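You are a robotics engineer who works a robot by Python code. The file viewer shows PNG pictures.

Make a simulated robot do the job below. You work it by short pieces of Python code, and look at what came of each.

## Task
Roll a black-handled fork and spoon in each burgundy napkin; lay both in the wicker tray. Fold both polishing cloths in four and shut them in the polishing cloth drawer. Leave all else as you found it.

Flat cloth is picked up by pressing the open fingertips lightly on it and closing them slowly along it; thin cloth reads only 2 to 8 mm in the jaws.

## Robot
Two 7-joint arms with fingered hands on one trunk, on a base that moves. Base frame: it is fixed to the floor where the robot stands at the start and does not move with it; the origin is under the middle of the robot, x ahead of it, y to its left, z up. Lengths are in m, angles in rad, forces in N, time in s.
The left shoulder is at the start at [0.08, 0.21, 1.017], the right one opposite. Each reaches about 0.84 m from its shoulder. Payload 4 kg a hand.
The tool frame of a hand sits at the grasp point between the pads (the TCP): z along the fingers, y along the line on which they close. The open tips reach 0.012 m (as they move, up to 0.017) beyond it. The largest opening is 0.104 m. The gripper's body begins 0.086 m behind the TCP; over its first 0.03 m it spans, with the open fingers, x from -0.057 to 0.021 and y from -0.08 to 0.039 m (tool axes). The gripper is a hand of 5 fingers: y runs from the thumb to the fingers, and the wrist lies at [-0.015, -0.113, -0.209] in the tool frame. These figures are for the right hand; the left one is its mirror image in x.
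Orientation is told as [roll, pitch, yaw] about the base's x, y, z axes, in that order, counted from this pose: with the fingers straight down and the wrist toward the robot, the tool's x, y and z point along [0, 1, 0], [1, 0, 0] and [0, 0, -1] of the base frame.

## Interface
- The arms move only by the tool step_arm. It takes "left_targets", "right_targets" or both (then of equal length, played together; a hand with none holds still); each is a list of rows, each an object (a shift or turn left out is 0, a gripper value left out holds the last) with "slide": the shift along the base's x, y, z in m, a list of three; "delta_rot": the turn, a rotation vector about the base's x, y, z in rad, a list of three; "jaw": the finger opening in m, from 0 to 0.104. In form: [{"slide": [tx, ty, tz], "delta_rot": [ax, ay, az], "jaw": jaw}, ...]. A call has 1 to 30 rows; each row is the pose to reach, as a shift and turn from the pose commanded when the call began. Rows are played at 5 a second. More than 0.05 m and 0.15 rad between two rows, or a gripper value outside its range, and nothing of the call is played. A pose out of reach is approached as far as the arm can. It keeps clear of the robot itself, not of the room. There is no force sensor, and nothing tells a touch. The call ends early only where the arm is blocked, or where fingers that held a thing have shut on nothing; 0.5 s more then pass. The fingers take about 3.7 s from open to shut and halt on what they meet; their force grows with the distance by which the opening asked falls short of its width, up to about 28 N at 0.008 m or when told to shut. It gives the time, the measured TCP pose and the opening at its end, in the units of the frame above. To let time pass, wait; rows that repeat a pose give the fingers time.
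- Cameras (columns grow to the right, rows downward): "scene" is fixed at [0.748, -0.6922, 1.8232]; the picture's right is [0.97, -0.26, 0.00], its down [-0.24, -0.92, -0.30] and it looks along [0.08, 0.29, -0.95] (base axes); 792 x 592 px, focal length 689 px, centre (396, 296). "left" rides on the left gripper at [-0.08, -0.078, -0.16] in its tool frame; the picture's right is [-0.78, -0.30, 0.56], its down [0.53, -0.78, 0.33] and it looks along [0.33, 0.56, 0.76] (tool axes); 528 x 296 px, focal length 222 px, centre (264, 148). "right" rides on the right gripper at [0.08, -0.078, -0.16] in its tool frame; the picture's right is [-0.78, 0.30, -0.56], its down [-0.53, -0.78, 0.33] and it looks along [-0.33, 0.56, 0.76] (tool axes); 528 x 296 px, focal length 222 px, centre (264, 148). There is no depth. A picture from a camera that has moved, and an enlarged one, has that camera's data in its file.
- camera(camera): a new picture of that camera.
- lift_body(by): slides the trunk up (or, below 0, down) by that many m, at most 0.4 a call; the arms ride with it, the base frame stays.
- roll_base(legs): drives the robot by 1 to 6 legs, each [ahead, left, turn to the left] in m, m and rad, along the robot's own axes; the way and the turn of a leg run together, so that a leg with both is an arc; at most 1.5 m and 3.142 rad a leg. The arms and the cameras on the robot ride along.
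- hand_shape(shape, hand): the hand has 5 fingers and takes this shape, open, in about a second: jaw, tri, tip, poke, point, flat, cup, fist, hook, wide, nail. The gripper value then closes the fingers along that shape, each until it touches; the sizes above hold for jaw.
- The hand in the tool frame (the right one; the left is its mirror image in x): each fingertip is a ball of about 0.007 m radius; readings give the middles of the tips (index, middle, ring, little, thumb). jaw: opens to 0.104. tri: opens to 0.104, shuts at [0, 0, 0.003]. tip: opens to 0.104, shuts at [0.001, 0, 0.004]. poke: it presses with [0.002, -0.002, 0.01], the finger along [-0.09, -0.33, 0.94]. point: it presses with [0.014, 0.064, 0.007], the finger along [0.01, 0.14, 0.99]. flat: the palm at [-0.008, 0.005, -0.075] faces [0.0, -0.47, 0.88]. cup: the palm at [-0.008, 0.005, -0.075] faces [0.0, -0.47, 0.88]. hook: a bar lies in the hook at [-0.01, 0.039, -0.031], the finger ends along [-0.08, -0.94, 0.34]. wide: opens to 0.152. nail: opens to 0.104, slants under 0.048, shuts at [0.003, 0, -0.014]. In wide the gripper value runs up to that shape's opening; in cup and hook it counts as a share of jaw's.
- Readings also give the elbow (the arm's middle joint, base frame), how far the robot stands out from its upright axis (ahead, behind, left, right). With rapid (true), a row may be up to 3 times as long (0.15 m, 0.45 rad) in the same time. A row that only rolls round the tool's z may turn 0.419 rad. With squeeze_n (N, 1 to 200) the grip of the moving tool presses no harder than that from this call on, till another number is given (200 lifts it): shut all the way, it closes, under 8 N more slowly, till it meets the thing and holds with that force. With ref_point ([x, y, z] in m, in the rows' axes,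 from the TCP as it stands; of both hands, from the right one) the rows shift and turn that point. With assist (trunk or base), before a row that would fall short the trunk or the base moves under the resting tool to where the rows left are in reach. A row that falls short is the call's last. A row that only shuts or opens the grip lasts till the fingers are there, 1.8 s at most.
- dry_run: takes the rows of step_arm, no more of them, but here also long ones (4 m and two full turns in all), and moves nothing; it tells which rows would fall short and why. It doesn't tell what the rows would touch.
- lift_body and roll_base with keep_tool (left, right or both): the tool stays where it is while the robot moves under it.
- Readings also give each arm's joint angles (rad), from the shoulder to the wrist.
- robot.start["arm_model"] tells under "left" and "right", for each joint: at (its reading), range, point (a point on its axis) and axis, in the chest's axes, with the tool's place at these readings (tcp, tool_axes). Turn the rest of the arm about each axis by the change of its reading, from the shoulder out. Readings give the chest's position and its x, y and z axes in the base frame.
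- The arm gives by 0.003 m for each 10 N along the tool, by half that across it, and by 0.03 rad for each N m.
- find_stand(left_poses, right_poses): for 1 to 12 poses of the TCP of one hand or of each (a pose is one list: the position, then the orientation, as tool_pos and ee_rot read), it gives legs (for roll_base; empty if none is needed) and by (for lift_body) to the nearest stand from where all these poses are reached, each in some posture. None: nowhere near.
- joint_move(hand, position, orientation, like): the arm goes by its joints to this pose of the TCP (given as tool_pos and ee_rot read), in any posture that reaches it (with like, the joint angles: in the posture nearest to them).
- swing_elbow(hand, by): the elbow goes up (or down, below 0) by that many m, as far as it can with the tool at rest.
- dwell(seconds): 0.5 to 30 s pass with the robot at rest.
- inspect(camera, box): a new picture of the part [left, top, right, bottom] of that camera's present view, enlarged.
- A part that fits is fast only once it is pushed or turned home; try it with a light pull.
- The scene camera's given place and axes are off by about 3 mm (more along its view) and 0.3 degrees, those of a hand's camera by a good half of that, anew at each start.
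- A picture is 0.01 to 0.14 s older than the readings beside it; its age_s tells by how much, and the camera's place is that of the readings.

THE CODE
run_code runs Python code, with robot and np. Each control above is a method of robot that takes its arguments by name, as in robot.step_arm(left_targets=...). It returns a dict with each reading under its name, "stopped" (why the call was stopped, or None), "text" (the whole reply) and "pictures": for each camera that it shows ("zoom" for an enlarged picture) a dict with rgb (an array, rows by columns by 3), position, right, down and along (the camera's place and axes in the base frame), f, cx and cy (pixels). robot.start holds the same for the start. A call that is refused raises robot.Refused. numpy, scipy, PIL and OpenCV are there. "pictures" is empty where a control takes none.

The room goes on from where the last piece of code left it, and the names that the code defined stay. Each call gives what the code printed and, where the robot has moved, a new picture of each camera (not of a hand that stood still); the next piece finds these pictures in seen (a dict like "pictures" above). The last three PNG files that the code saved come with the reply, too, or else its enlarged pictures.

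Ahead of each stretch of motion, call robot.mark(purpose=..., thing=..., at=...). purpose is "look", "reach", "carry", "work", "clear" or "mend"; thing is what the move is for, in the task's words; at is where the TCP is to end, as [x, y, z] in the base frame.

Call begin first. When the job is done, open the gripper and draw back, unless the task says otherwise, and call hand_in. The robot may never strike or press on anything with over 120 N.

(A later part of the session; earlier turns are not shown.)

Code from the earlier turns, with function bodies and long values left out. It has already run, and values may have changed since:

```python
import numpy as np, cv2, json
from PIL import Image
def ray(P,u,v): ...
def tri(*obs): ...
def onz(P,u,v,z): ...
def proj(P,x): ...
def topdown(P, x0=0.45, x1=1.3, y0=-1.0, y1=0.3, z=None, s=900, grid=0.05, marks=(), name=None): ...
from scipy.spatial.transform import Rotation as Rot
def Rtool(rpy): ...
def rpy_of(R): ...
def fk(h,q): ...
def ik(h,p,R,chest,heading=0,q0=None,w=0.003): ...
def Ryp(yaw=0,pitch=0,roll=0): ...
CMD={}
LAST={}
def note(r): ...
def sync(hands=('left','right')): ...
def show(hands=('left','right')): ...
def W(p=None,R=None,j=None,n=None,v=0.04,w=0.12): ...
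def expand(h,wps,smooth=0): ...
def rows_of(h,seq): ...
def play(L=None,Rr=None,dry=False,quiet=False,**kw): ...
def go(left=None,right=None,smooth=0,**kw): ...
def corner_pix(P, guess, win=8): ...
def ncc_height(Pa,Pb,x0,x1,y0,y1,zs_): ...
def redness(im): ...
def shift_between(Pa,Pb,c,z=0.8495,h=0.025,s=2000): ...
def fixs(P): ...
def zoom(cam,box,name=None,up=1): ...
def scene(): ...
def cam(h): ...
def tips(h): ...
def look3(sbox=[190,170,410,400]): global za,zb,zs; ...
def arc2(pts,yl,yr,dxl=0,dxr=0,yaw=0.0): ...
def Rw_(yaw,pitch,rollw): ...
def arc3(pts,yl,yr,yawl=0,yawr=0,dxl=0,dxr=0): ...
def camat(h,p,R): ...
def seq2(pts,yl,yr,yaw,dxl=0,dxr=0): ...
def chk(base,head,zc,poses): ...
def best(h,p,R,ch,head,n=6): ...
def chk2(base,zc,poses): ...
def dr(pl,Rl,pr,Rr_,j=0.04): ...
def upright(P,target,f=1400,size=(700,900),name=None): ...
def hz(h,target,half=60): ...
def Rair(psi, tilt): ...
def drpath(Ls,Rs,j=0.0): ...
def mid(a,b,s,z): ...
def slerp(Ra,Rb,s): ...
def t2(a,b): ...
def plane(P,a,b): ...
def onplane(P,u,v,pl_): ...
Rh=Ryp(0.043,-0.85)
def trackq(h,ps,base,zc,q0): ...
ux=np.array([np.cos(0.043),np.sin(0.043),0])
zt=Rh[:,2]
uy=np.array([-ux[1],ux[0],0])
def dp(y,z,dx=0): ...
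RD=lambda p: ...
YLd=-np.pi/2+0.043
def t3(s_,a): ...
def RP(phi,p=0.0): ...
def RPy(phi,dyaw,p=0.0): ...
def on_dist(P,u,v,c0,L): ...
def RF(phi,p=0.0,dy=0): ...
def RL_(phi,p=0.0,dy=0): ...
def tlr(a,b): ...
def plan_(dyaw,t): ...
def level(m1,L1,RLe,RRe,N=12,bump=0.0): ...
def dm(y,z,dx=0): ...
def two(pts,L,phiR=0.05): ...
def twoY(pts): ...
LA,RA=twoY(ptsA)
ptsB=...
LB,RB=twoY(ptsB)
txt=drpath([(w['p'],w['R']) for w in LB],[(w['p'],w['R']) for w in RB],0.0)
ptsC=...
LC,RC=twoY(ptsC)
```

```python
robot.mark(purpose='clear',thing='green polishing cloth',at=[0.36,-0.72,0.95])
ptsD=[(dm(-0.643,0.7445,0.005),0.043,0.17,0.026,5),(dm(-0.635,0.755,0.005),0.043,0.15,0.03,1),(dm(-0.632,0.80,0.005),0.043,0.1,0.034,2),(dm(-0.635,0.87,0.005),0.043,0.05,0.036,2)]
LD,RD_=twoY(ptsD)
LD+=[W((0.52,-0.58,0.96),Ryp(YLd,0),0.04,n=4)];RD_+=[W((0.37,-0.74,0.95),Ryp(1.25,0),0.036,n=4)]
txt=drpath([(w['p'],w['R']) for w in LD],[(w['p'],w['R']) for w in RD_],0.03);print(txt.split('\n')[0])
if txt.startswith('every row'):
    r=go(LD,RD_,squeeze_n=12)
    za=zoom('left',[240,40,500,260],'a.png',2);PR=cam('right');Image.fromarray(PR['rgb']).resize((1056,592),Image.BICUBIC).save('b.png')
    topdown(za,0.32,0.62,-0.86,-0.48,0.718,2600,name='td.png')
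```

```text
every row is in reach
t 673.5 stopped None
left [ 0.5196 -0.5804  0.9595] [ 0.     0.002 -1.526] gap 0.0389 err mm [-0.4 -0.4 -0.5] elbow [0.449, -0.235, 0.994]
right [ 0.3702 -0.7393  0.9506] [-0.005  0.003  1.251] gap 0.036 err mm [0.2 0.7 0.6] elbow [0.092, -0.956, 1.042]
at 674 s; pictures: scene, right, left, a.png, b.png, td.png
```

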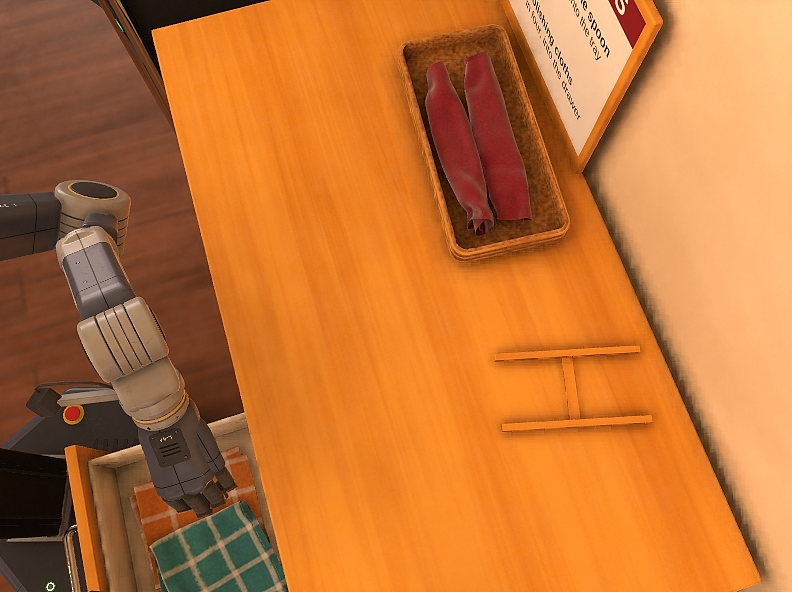

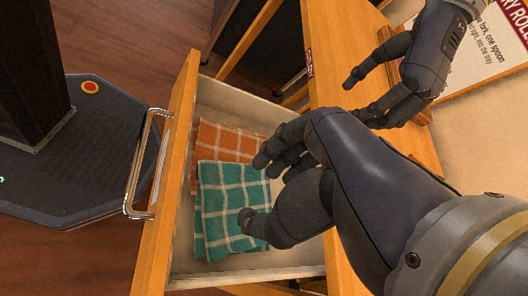

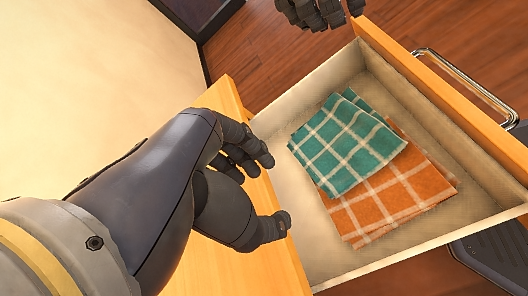

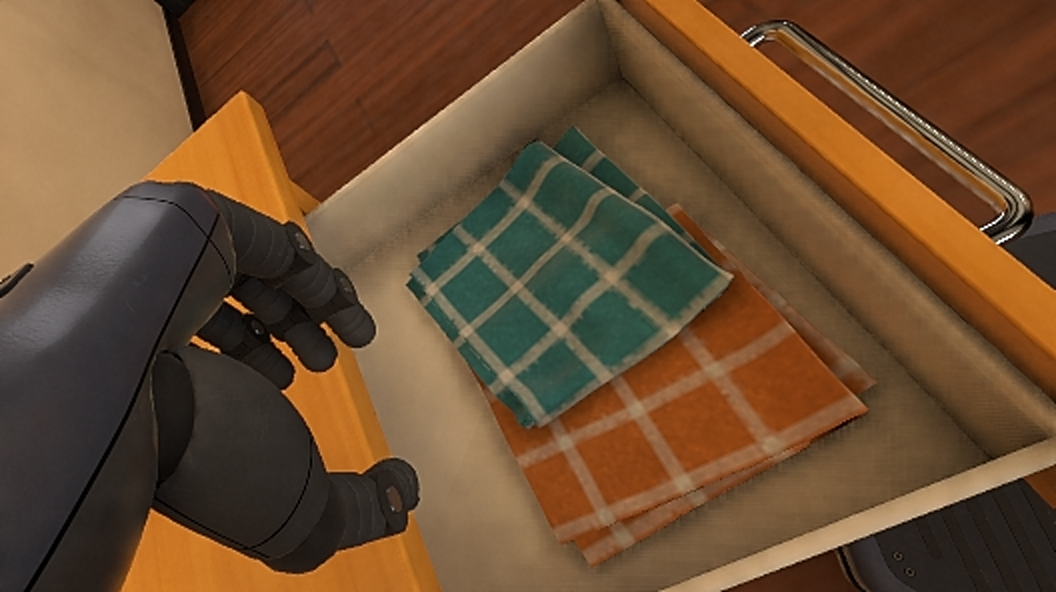

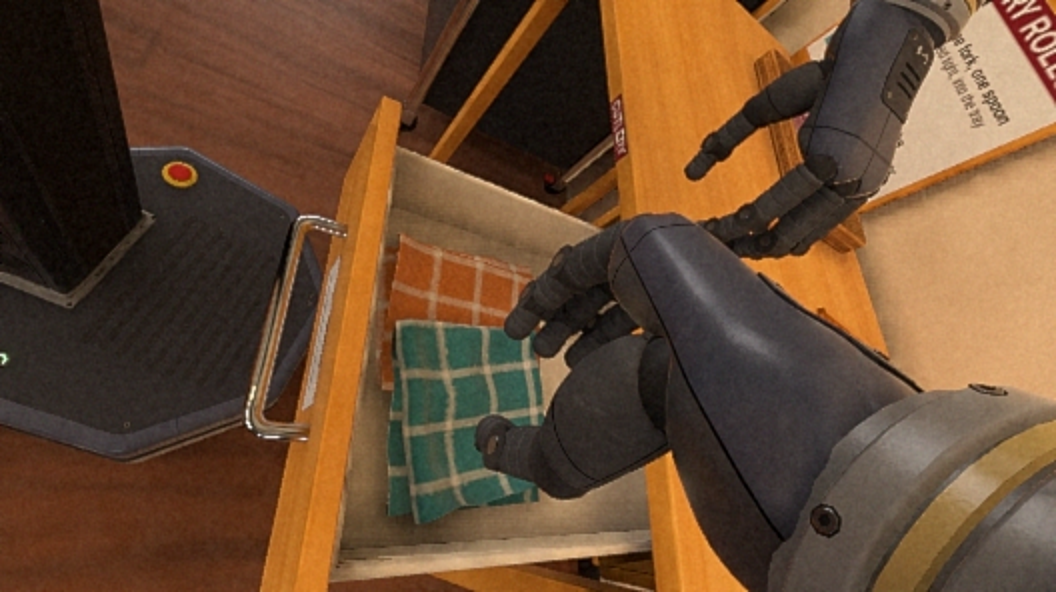

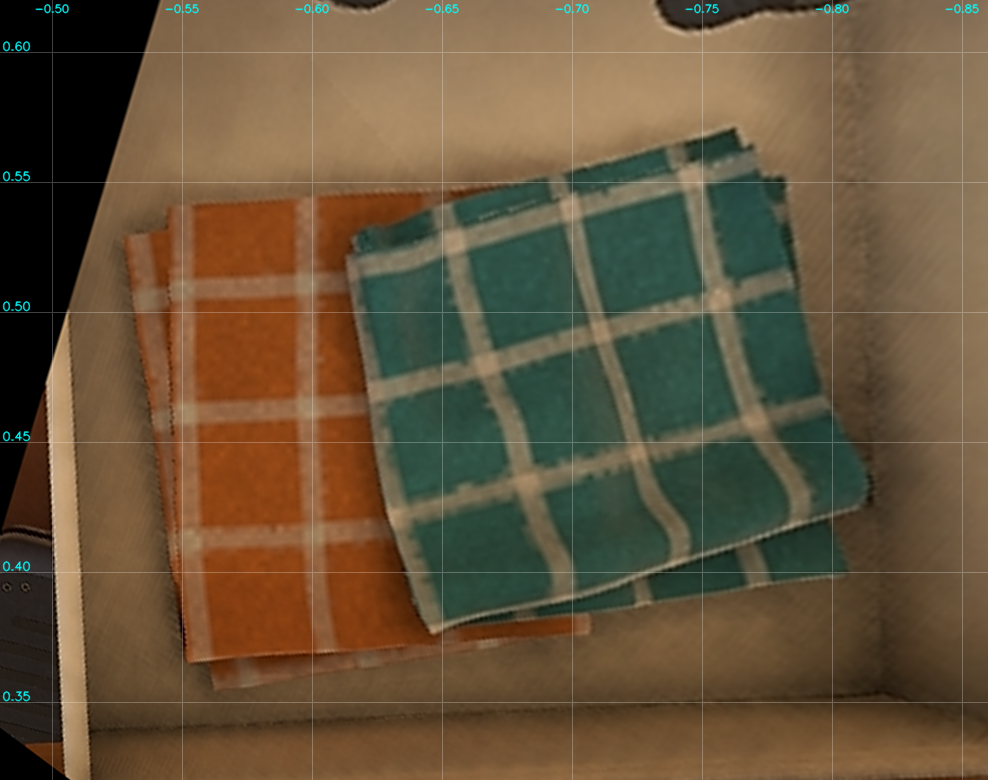

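```python
g0=np.array([0.2885,-0.6697,0.7605]);g1=np.array([0.5654,-0.6585,0.7575])
print(onz(scene(),70,560,0.769).round(4))
for pit in (-0.85,-0.65):
    Rk=Ryp(0.043,pit);z_=Rk[:,2]
    print(pit,drpath(None,[((0.27,-0.72,0.93),Ryp(0.7,-0.3)),(g0-0.06*z_,Rk),(g0,Rk),((g0+g1)/2,Rk),(g1,Rk)],0.03).split('\n')[0])
print(robot.find_stand(right_poses=[list(map(float,g0-0.06*zt))+[0,-0.85,0.043],list(map(float,g0))+[0,-0.85,0.043],list(map(float,g1))+[0,-0.85,0.043]])['text'])
```

```text
[ 0.2819 -0.6321  0.769 ]
-0.85 right hand would fall short: row 1, 2, 3, 4, 5 (row 1: the arm would meet the robot's body; short by 0.035 m and 0.209 rad; another posture of the arm reaches the last pose; with assist the robot looks for a place from which the rows are in reach)
-0.65 right hand would fall short: row 1, 2, 3, 4, 5 (row 1: the arm would meet the robot's body; short by 0.035 m and 0.209 rad; another posture of the arm reaches the last pose; with assist the robot looks for a place from which the rows are in reach)
legs: []
by: 0.0
at 674 s; pictures: scene
```

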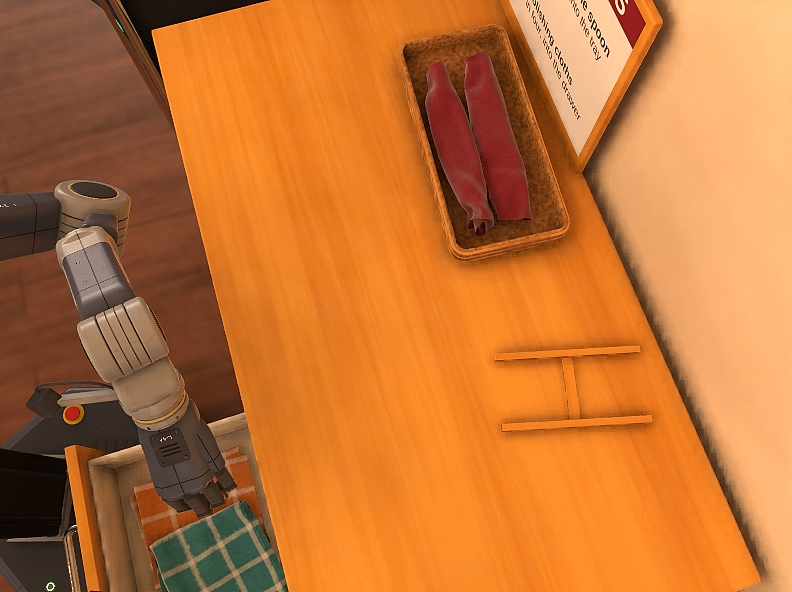

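```python
robot.mark(purpose='reach',thing='polishing cloth drawer: handle',at=list(map(float,g0)))
r=note(robot.roll_base(legs=[[-0.115,0.125,-0.333]]));sync();CMD['left']['j']=0.04;CMD['right']['j']=0.036
print(r['robot x, y, heading'],r['stopped']);show();print(LAST['right_joint angles'])
hb0=np.array([0.2828,-0.669,0.768]);g0=hb0+0.008*zt+[0,0,-0.002]
Rw=[W((0.225,-0.68,0.875),slerp(CMD['right']['R'],Rh,0.6),0.034,n=7),W(g0-0.06*zt,Rh,0.03,n=5),W(g0-0.04*zt,Rh,0.03,n=1)]
Lw=[W((0.45,-0.36,0.98),Ryp(-1.3,-0.05),0.04,n=10)]
go(Lw,Rw+[W(g0,Rh,n=2),W(g1,Rh,n=12)],dry=True)
```

```text
[0.067, -0.3272, -0.59] None
t 675.6 stopped None
left [ 0.415  -0.5437  0.9599] [ 0.     0.002 -1.861] gap 0.0389 err mm [0. 0. 0.] elbow [0.462, -0.195, 0.994]
right [ 0.2214 -0.6452  0.9502] [-0.003  0.002  0.916] gap 0.036 err mm [0. 0. 0.] elbow [-0.113, -0.759, 1.042]
[1.47, 0.986, -1.485, 2.166, 1.6, -1.525, -0.836]
right hand would fall short: row 8, 9, 10, 11, 12, 13, 14, 15, 16, 17, 18, 19 (row 8: joint 1, 5 at its end (1 is at the shoulder); short by 0.007 m and 0.052 rad; another posture of the arm reaches the last pose; with assist the robot looks for a place from which the rows are in reach)
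left fingertips at the last pose, as now bent (base frame): [[0.452, -0.388, 0.977], [0.468, -0.383, 0.977], [0.484, -0.378, 0.981], [0.499, -0.376, 0.994], [0.443, -0.334, 0.976]]
right fingertips at the last pose, as now bent (base frame): [[0.584, -0.652, 0.773], [0.585, -0.669, 0.773], [0.583, -0.686, 0.777], [0.576, -0.7, 0.786], [0.55, -0.659, 0.736]]
at 676 s; pictures: scene, right, left
```

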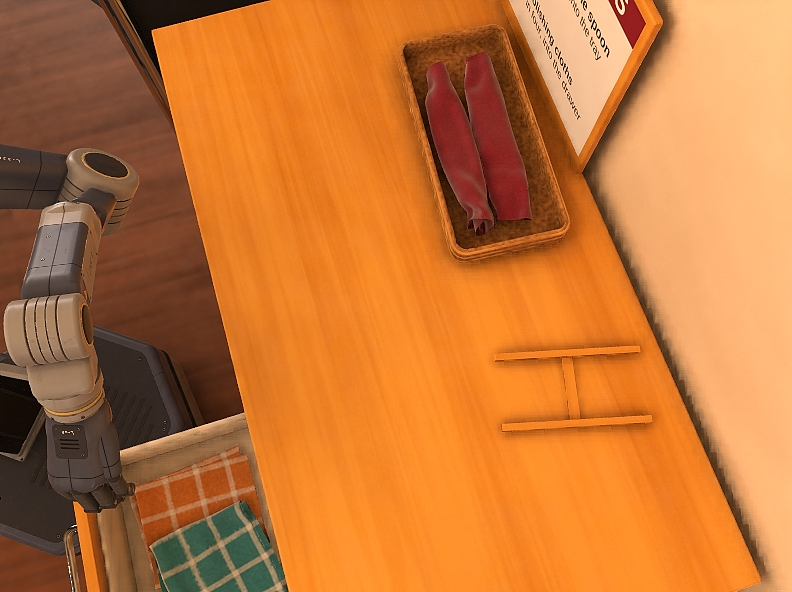

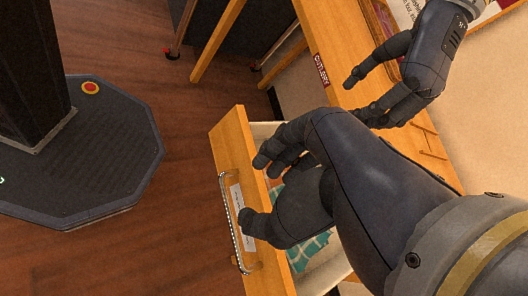

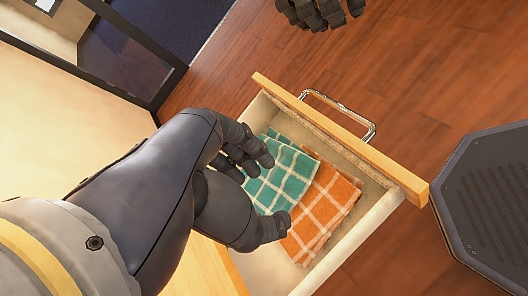

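```python
ch=np.array(LAST['chest position']);hd=LAST['robot x, y, heading'][2];Rc_=Rot.from_euler('z',hd).as_matrix()
q0=np.array(LAST['right_joint angles']);like=np.array([0.8,-0.25,-0.05,1.5,1.5,-1.45,-2.0])
pre2=g0-0.075*zt+[0,0,0.01]
q1,e,pts_=ik('right',pre2,Rh,ch,hd,like,w=0.002);print(pre2,q1.round(2),e,pts_[3].round(2))
for s in np.linspace(0,1,9):
    p,R,pp=fk('right',q0+(q1-q0)*s);print(round(s,2),(Rc_@p+ch).round(3),'z axis',(Rc_@R[:,2]).round(2),'elbow',(Rc_@pp[3]+ch).round(2))
```

```text
[ 0.23251074 -0.67116377  0.82021887] [ 0.86 -0.43  0.13  1.69  1.54 -1.61 -1.88] 7.685472703411741e-06 [ 0.01 -0.4   0.94]
0.0 [ 0.219 -0.645  0.952] z axis [ 0.   -0.01 -1.  ] elbow [-0.11 -0.76  1.04]
0.12 [ 0.271 -0.654  0.982] z axis [ 0.25  0.04 -0.97] elbow [-0.08 -0.73  1.  ]
0.25 [ 0.307 -0.669  1.009] z axis [ 0.45  0.08 -0.89] elbow [-0.05 -0.7   0.96]
0.38 [ 0.327 -0.688  1.022] z axis [ 0.61  0.11 -0.79] elbow [-0.03 -0.66  0.93]
0.5 [ 0.333 -0.708  1.017] z axis [ 0.71  0.12 -0.69] elbow [-0.   -0.61  0.92]
0.62 [ 0.328 -0.722  0.99 ] z axis [ 0.78  0.1  -0.62] elbow [ 0.01 -0.56  0.91]
0.75 [ 0.31  -0.724  0.943] z axis [ 0.81  0.07 -0.59] elbow [ 0.02 -0.5   0.91]
0.88 [ 0.279 -0.708  0.884] z axis [ 0.8   0.05 -0.6 ] elbow [ 0.01 -0.45  0.92]
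1.0 [ 0.233 -0.671  0.82 ] z axis [ 0.75  0.03 -0.66] elbow [ 0.01 -0.4   0.94]
at 676 s; pictures: none, as the robot has not moved
```

```python
try:
    r=note(robot.joint_move(hand='right',position=list(map(float,pre2)),orientation=[0.0,-0.85,0.043],like=list(map(float,q1))))
    sync(('right',));CMD['right']['j']=0.036;show(('right',));print(LAST['right_joint angles'])
    PR=cam('right');im=cv2.resize(PR['rgb'],None,fx=2,fy=2,interpolation=cv2.INTER_CUBIC)
    for s in np.linspace(-0.07,0.07,8): cv2.circle(im,tuple(int(v) for v in proj(PR,hb0+s*uy)*2),3,(0,255,0),-1)
    Image.fromarray(im).save('b.png')
    print(drpath(None,[(g0-0.03*zt,Rh),(g0,Rh),((g0+g1)/2,Rh),(g1+0.004*ux,Rh),(g1-0.08*zt,Rh)],0.03).split('\n')[0])
except robot.Refused as ex: print('refused',ex)
```

```text
refused it found no way there; nothing moved
at 676 s; pictures: scene
```

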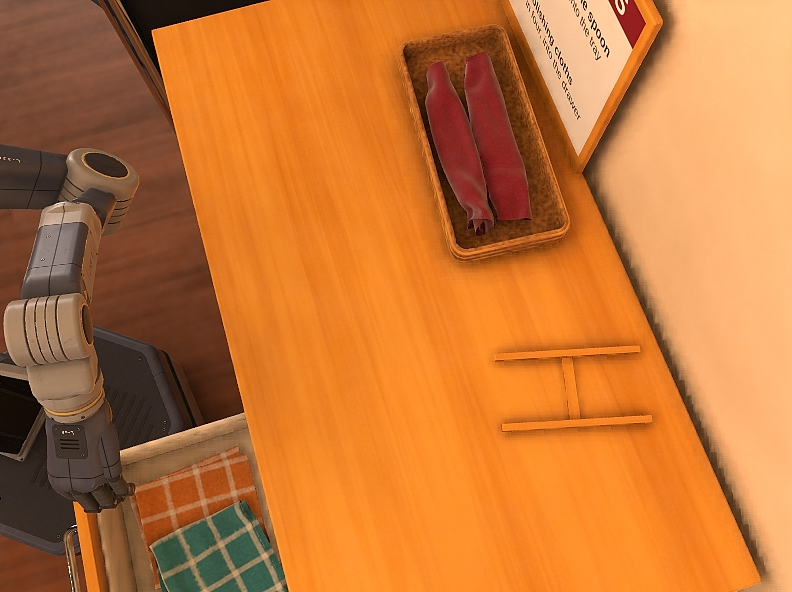

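```python
Rcur=CMD['right']['R']
def tryp(name,Rw):
    Lw=[W((0.45,-0.36,0.98),Ryp(-1.3,-0.05),0.04,n=8)]
    L=expand('left',Lw);R_=expand('right',Rw);n=len(R_);L+= [L[-1]]*(n-len(L))
    print(name,n,robot.dry_run(left_targets=rows_of('left',L[:30]),right_targets=rows_of('right',R_[:30]))['text'].split('\n')[0])
tryp('arc',[W((0.32,-0.68,1.0),slerp(Rcur,Rh,0.5),0.034,n=6),W((0.31,-0.71,0.94),Rh,0.03,n=5),W(pre2,Rh,0.03,n=5),W(g0,Rh,n=3),W(g1,Rh,n=10)])
tryp('pitch first',[W((0.30,-0.66,0.96),Ryp(0.9,-0.85),0.034,n=7),W((0.28,-0.68,0.90),Ryp(0.3,-0.85),0.03,n=5),W(pre2,Rh,0.03,n=4),W(g0,Rh,n=3),W(g1,Rh,n=10)])
Rk=Ryp(0.043,-1.2);z_=Rk[:,2]
tryp('flatter',[W((0.30,-0.66,0.96),Ryp(0.7,-0.9),0.034,n=7),W((0.26,-0.68,0.88),Ryp(0.25,-1.15),0.03,n=5),W(hb0-0.06*z_,Rk,0.03,n=4),W(hb0+0.008*z_,Rk,n=3),W(g1,Rk,n=10)])
for yw,pt in ((0.5,-0.3),(0.7,-0.35),(0.35,-0.2)):
    Rk=Ryp(yw,pt)
    tryp('push %.2f %.2f'%(yw,pt),[W((0.225,-0.66,0.85),Rk,0.01,n=6),W((0.225,-0.66,0.75),Rk,0.0,n=4),W((0.53,-0.648,0.75),Rk,0.0,n=12)])
```

```text
arc 29 right hand would fall short: row 11, 12, 13, 14, 15, 16, 17, 18, 19, 20, 21, 22 (row 11: joint 1, 5 at its end (1 is at the shoulder); short by 0.013 m and 0.122 rad; another posture of the arm reaches the last pose; with assist the robot looks for a place from which the rows are in reach)
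pitch first 29 every row is in reach
flatter 29 every row is in reach
push 0.50 -0.30 22 every row is in reach
push 0.70 -0.35 22 every row is in reach
push 0.35 -0.20 22 every row is in reach
at 676 s; pictures: scene
```

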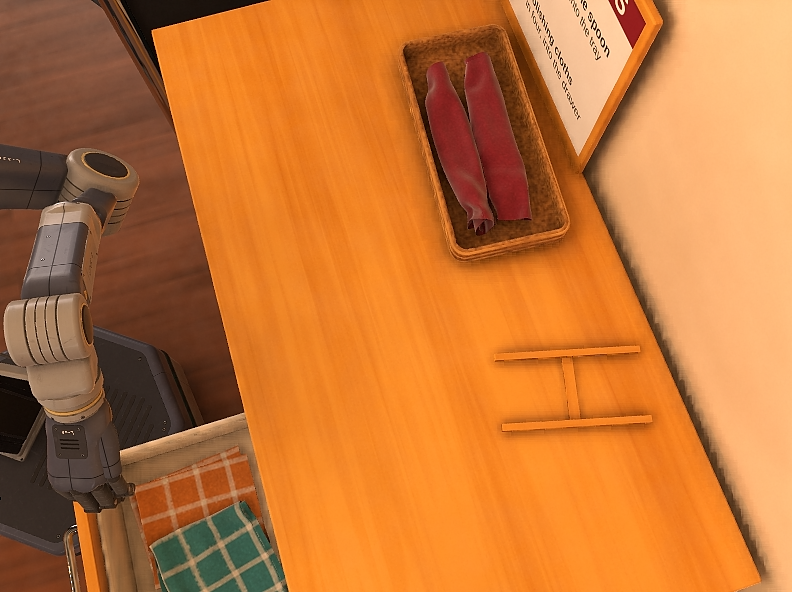

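```python
robot.mark(purpose='reach',thing='polishing cloth drawer: handle',at=list(map(float,g0)))
Lw=[W((0.45,-0.36,0.98),Ryp(-1.3,-0.05),0.04,n=8)]
Rw=[W((0.30,-0.66,0.96),Ryp(0.9,-0.85),0.034,n=7),W((0.28,-0.68,0.90),Ryp(0.3,-0.85),0.03,n=5),W(pre2,Rh,0.03,n=4),W(g0-0.04*zt,Rh,0.03,n=2)]
r=go(Lw,Rw,squeeze_n=20);print(LAST['right_joint angles'])
PR=cam('right');im=cv2.resize(PR['rgb'],None,fx=2,fy=2,interpolation=cv2.INTER_CUBIC)
for s in np.linspace(-0.07,0.07,8): cv2.circle(im,tuple(int(v) for v in proj(PR,hb0+s*uy)*2),3,(0,255,0),-1)
Image.fromarray(im).save('b.png')
print(drpath(None,[(g0,Rh),((g0+g1)/2,Rh),(g1+0.004*ux,Rh),(g1-0.08*zt,Rh)],0.03).split('\n')[0])
```

```text
t 680.4 stopped None
left [ 0.45   -0.3595  0.9799] [ 0.    -0.049 -1.302] gap 0.0389 err mm [ 0.   0.5 -0.1] elbow [0.332, -0.093, 0.938]
right [ 0.2591 -0.6701  0.7867] [ 0.    -0.848  0.044] gap 0.0308 err mm [ 0.3 -0.1 -0.4] elbow [0.078, -0.417, 0.944]
[1.44, -0.428, -0.255, 1.564, 1.299, -1.737, -2.011]
every row is in reach
at 680 s; pictures: scene, right, left, b.png
```

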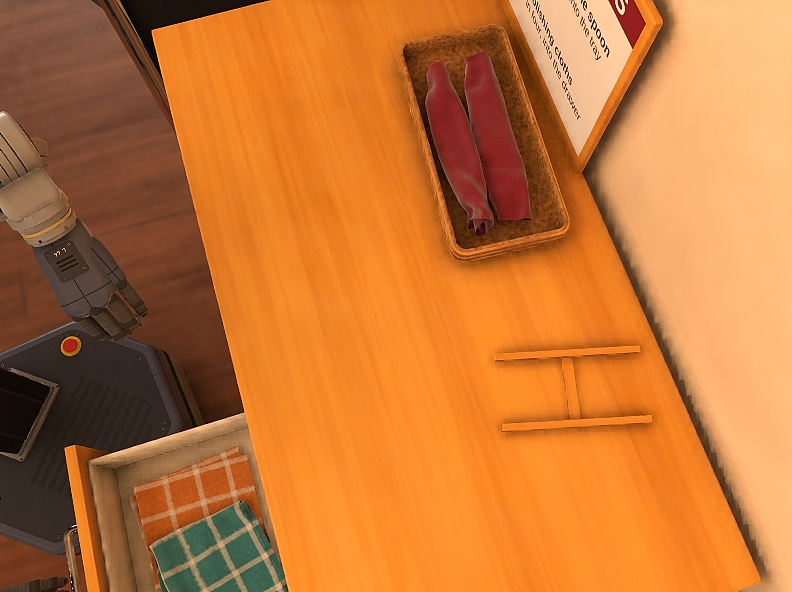

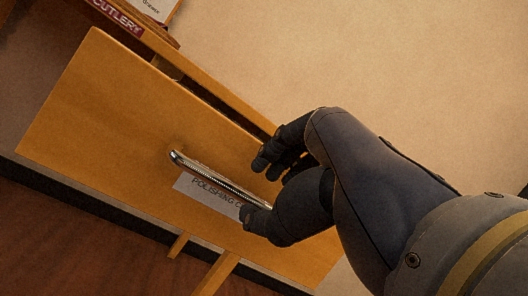

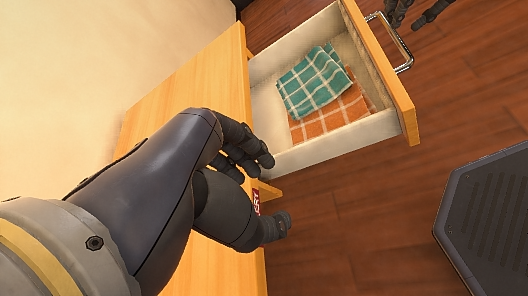

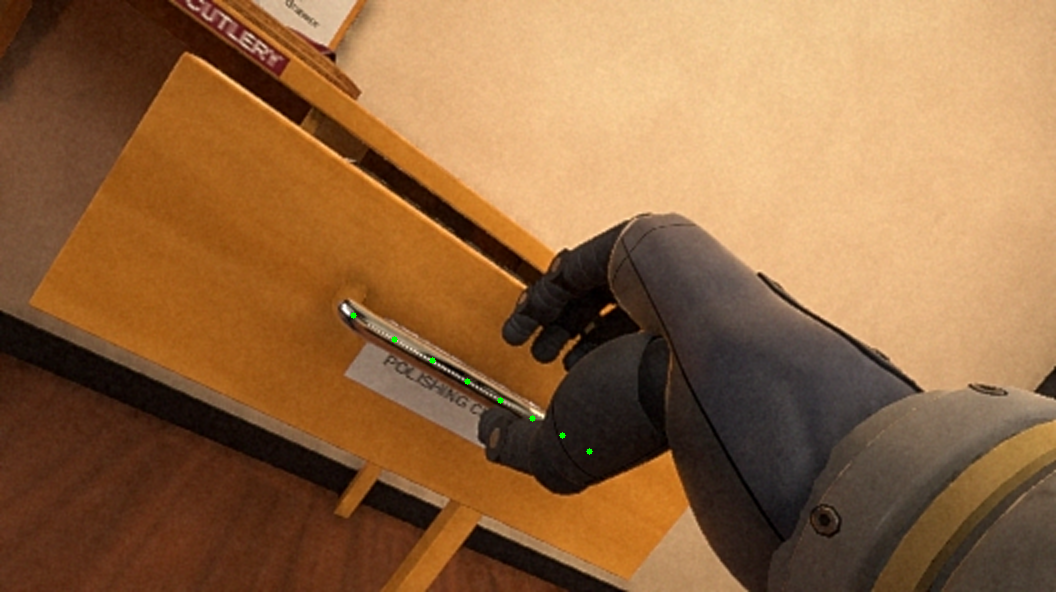

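```python
gg=np.array([0.2885,-0.6697,0.7575])
r=go(None,[W(g0-0.014*zt,Rh,0.028,n=2),W(g0,Rh,0.024,n=2),W(gg,Rh,0.0,n=5),W(None,None,0.0,n=1)],squeeze_n=28)
if not r['stopped']:
    robot.mark(purpose='work',thing='polishing cloth drawer: push it shut',at=list(map(float,g1)))
    r=go(None,[W(gg+0.006*ux,Rh,0.0,n=1),W(gg+0.03*ux,Rh,0.0,n=2),W(gg+0.22*ux,Rh,0.0,n=10),W(gg+0.26*ux,Rh,0.0,n=4),W(gg+0.279*ux,Rh,0.0,n=5)],squeeze_n=28)
    zs=zoom('scene',[220,400,340,592],'c.png')
    za=zoom('left',[200,0,380,200],'a.png',2)
```

```text
t 684.2 stopped None
right [ 0.2886 -0.6706  0.756 ] [-0.004 -0.85   0.047] gap 0.0031 err mm [ 0.1 -0.9 -1.5] elbow [0.071, -0.424, 0.939]
t 690.8 stopped None
right [ 0.5652 -0.6571  0.7539] [ 0.007 -0.85   0.037] gap 0.002 err mm [-2.   0.6 -3.6] elbow [0.072, -0.576, 0.914]
at 691 s; pictures: scene, right, c.png, a.png
```

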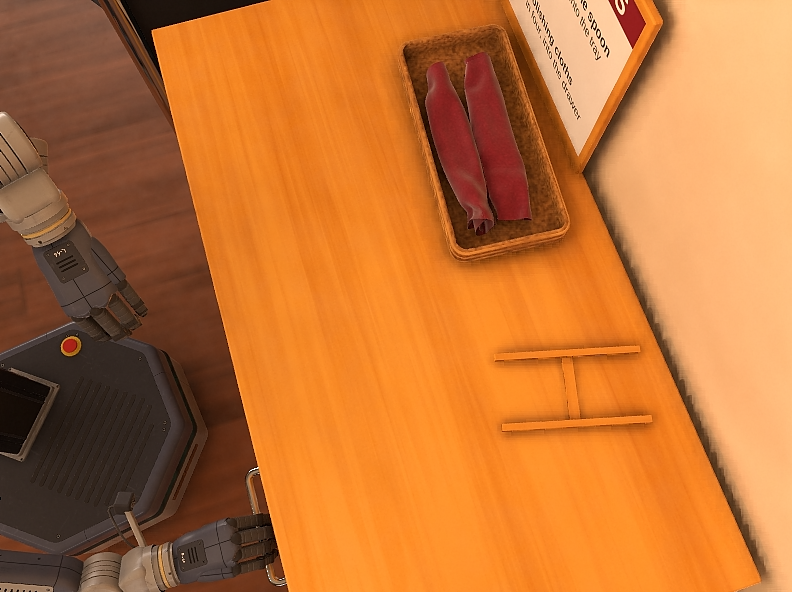

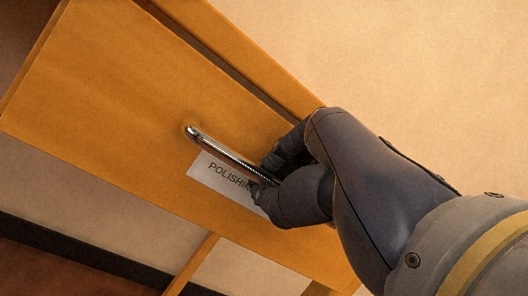

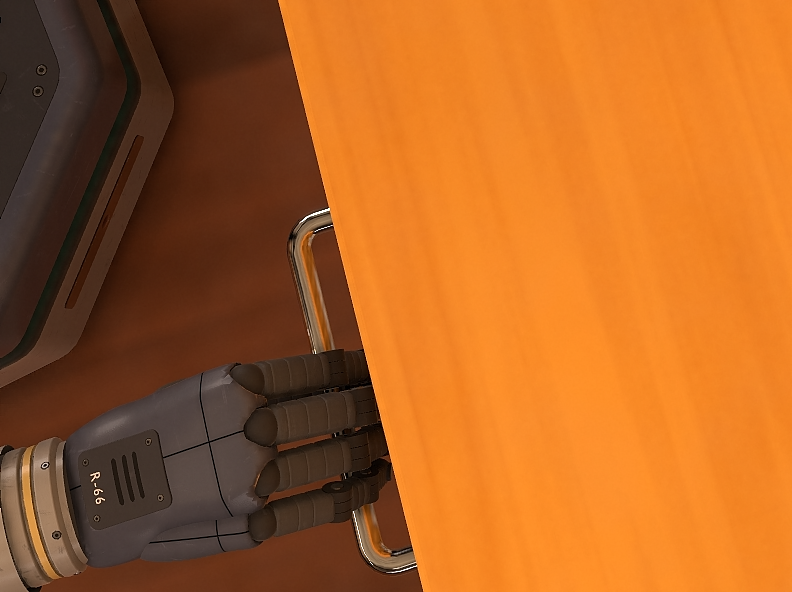

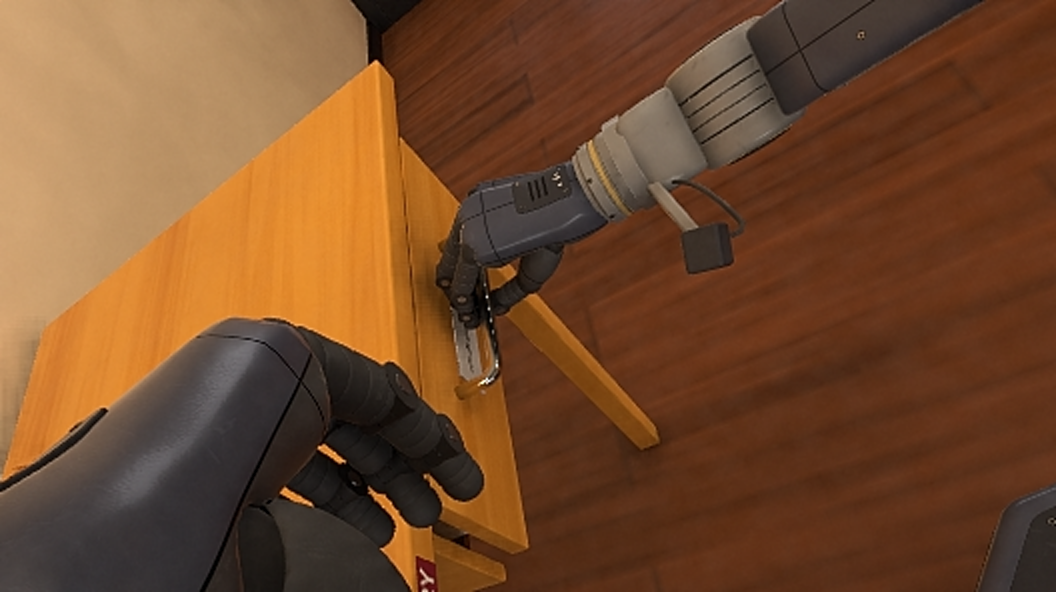

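```python
def barx():
    z=zoom('scene',[235,455,305,520])
    g=z['rgb'].astype(float)
    # outer edge of the chrome bar along a line across it
    xs=np.arange(0.535,0.575,0.0002);out=[]
    for y in (-0.605,-0.615):
        uv=proj(z,np.stack([xs,np.full_like(xs,y),np.full_like(xs,0.765)],-1))
        c_=np.array([g[int(v),int(u)] for u,v in uv]);dd=np.abs(c_-c_[:10].mean(0)).sum(1)
        out.append(xs[np.argmax(dd>45)])
    return np.round(out,4)
print('outer edge now',barx(),'shut: about',0.5571-0.0058,0.5575-0.0058)
zs=zoom('scene',[235,455,305,520],'c.png')
```

```text
outer edge now [0.5448 0.5456] shut: about 0.5513 0.5517
at 691 s; pictures: c.png
```

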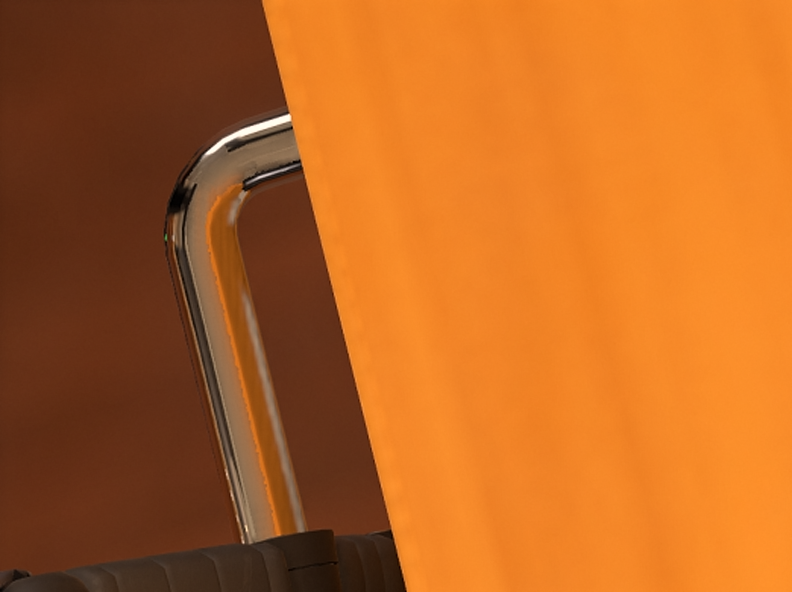

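```python
r=go(None,[W(gg+0.289*ux+[0,0,-0.001],Rh,0.0,n=4)],squeeze_n=28)
print('outer edge now',barx())
zs=zoom('scene',[235,455,305,520],'c.png')
```

```text
t 691.9 stopped None
right [ 0.5724 -0.6571  0.7528] [ 0.009 -0.852  0.033] gap 0.002 err mm [-4.8  0.2 -3.7] elbow [0.08, -0.579, 0.915]
outer edge now [0.5512 0.5516]
at 692 s; pictures: scene, right, c.png
```

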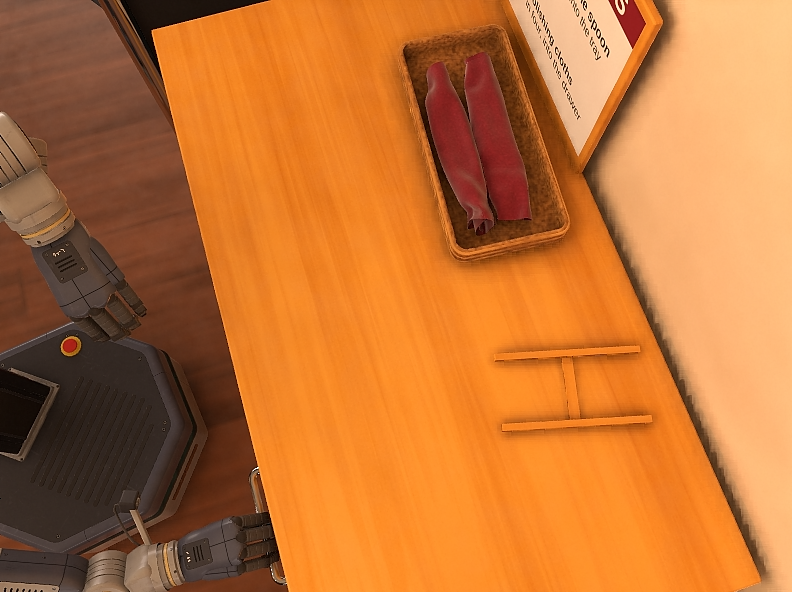

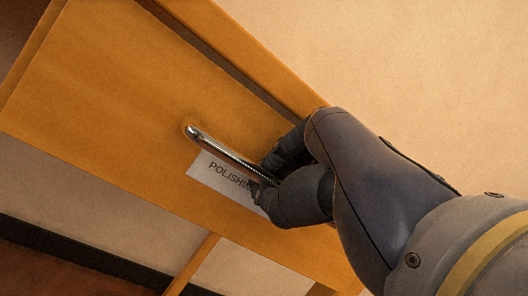

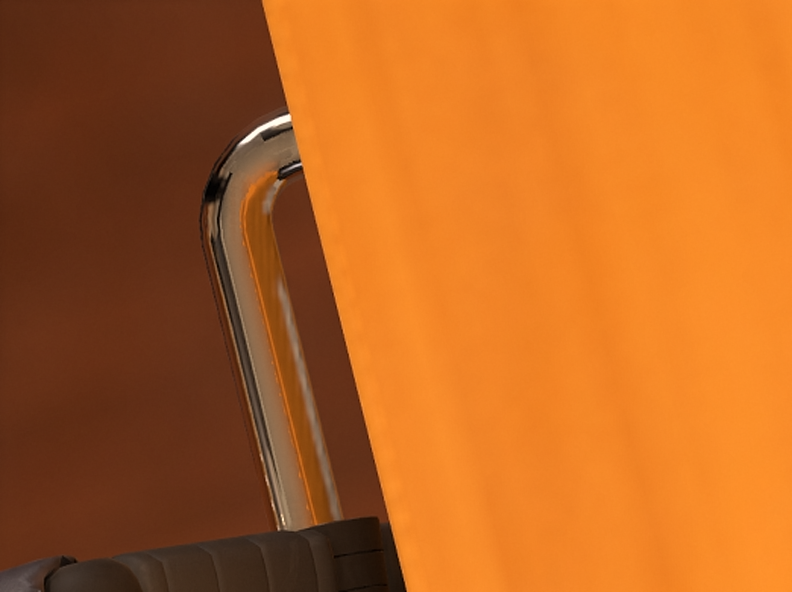

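```python
robot.mark(purpose='clear',thing='polishing cloth drawer',at=[0.42,-0.665,0.88])
gr=np.array([0.5665,-0.657,0.7605])
Rw=[W((0.571,-0.657,0.757),Rh,0.012,n=3),W(gr,Rh,0.026,n=3),W(gr-0.04*zt+[0,0,0.002],Rh,0.03,n=3),W((0.42,-0.665,0.88),Rh,0.06,n=6)]
txt=drpath(None,[(w['p'],w['R']) for w in Rw],0.03);print(txt.split('\n')[0])
if txt.startswith('every row'):
    r=go(None,Rw,squeeze_n=28)
    print('outer edge now',barx())
    zb=zoom('right',[0,0,330,296],'b.png',2)
    zs=zoom('scene',[390,10,590,270],'c.png')
```

```text
every row is in reach
t 695.5 stopped None
right [ 0.4203 -0.6659  0.8794] [-0.004 -0.846  0.045] gap 0.059 err mm [ 0.3 -0.9 -0.6] elbow [-0.039, -0.494, 0.919]
outer edge now [0.5512 0.5516]
at 696 s; pictures: scene, right, b.png, c.png
```

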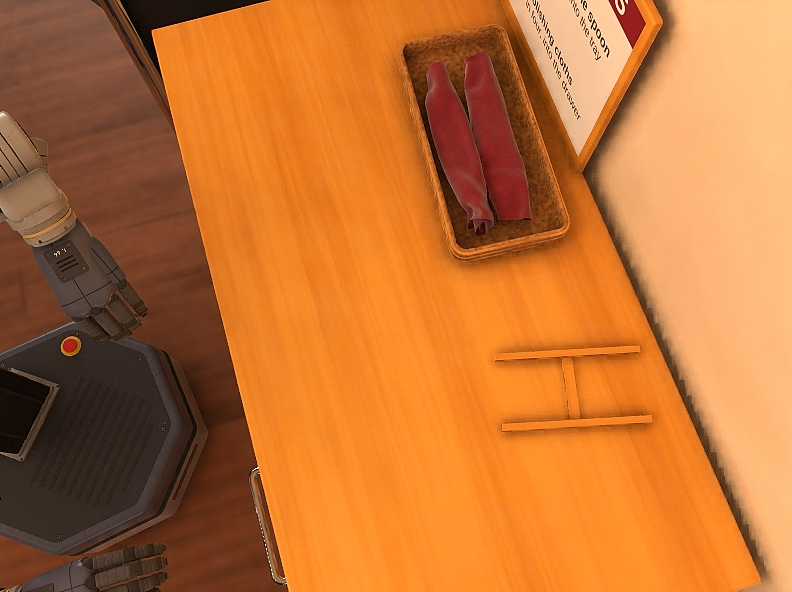

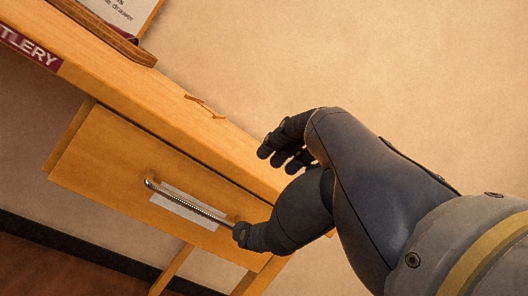

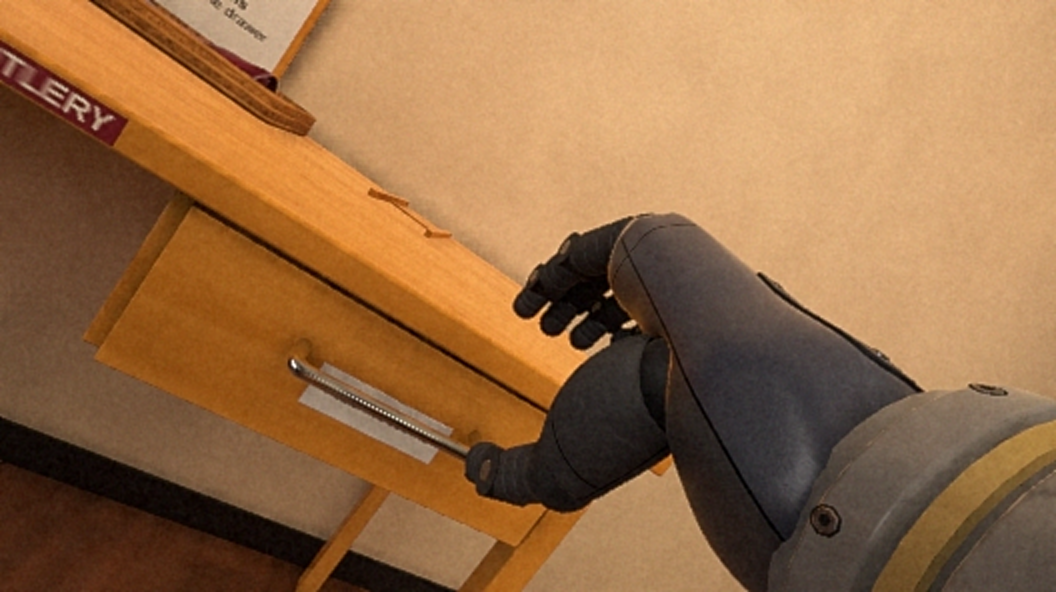

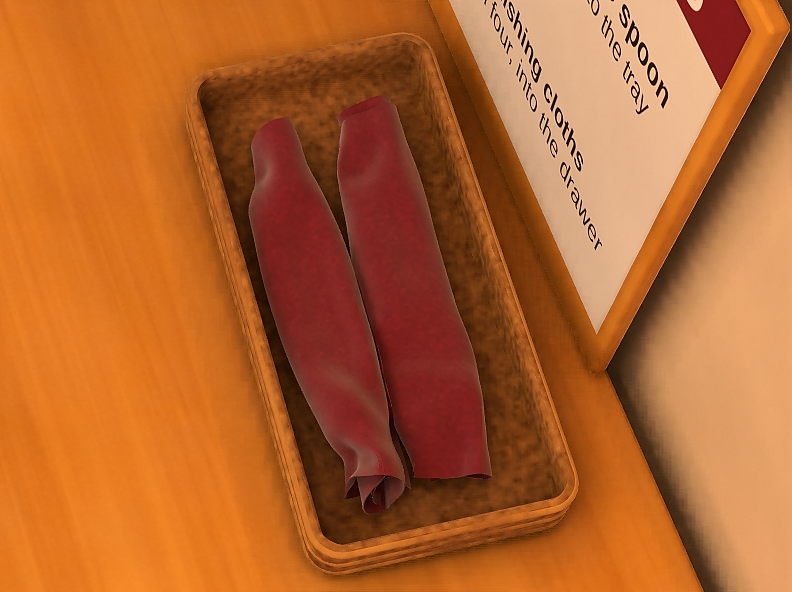

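```python
A=robot.start['pictures']['scene']['rgb'];B=scene()['rgb']
Image.fromarray(np.concatenate([A,B],1)).save('s.png')
Image.fromarray(((A.astype(float)+B)/2).astype(np.uint8)).save('c.png')
```

```text
at 696 s; pictures: s.png, c.png
```

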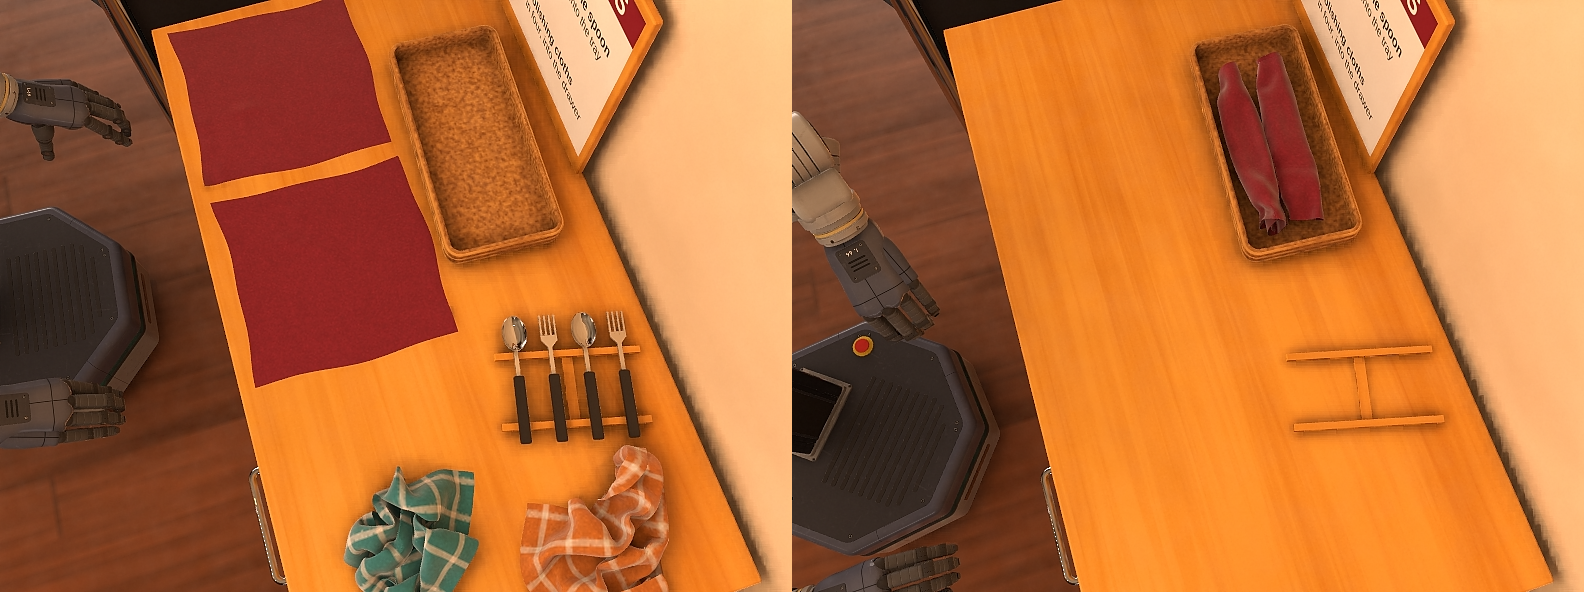

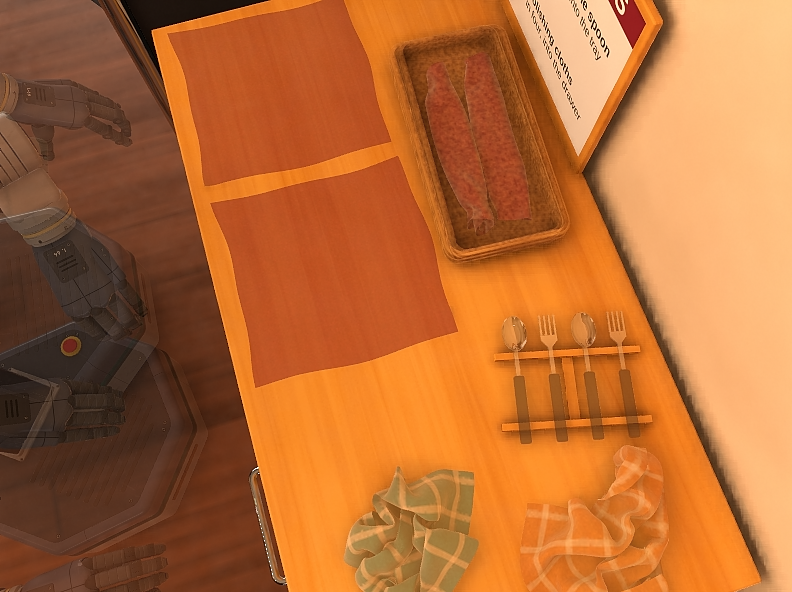

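Request:
hand_in()

```text
Handed in.
```

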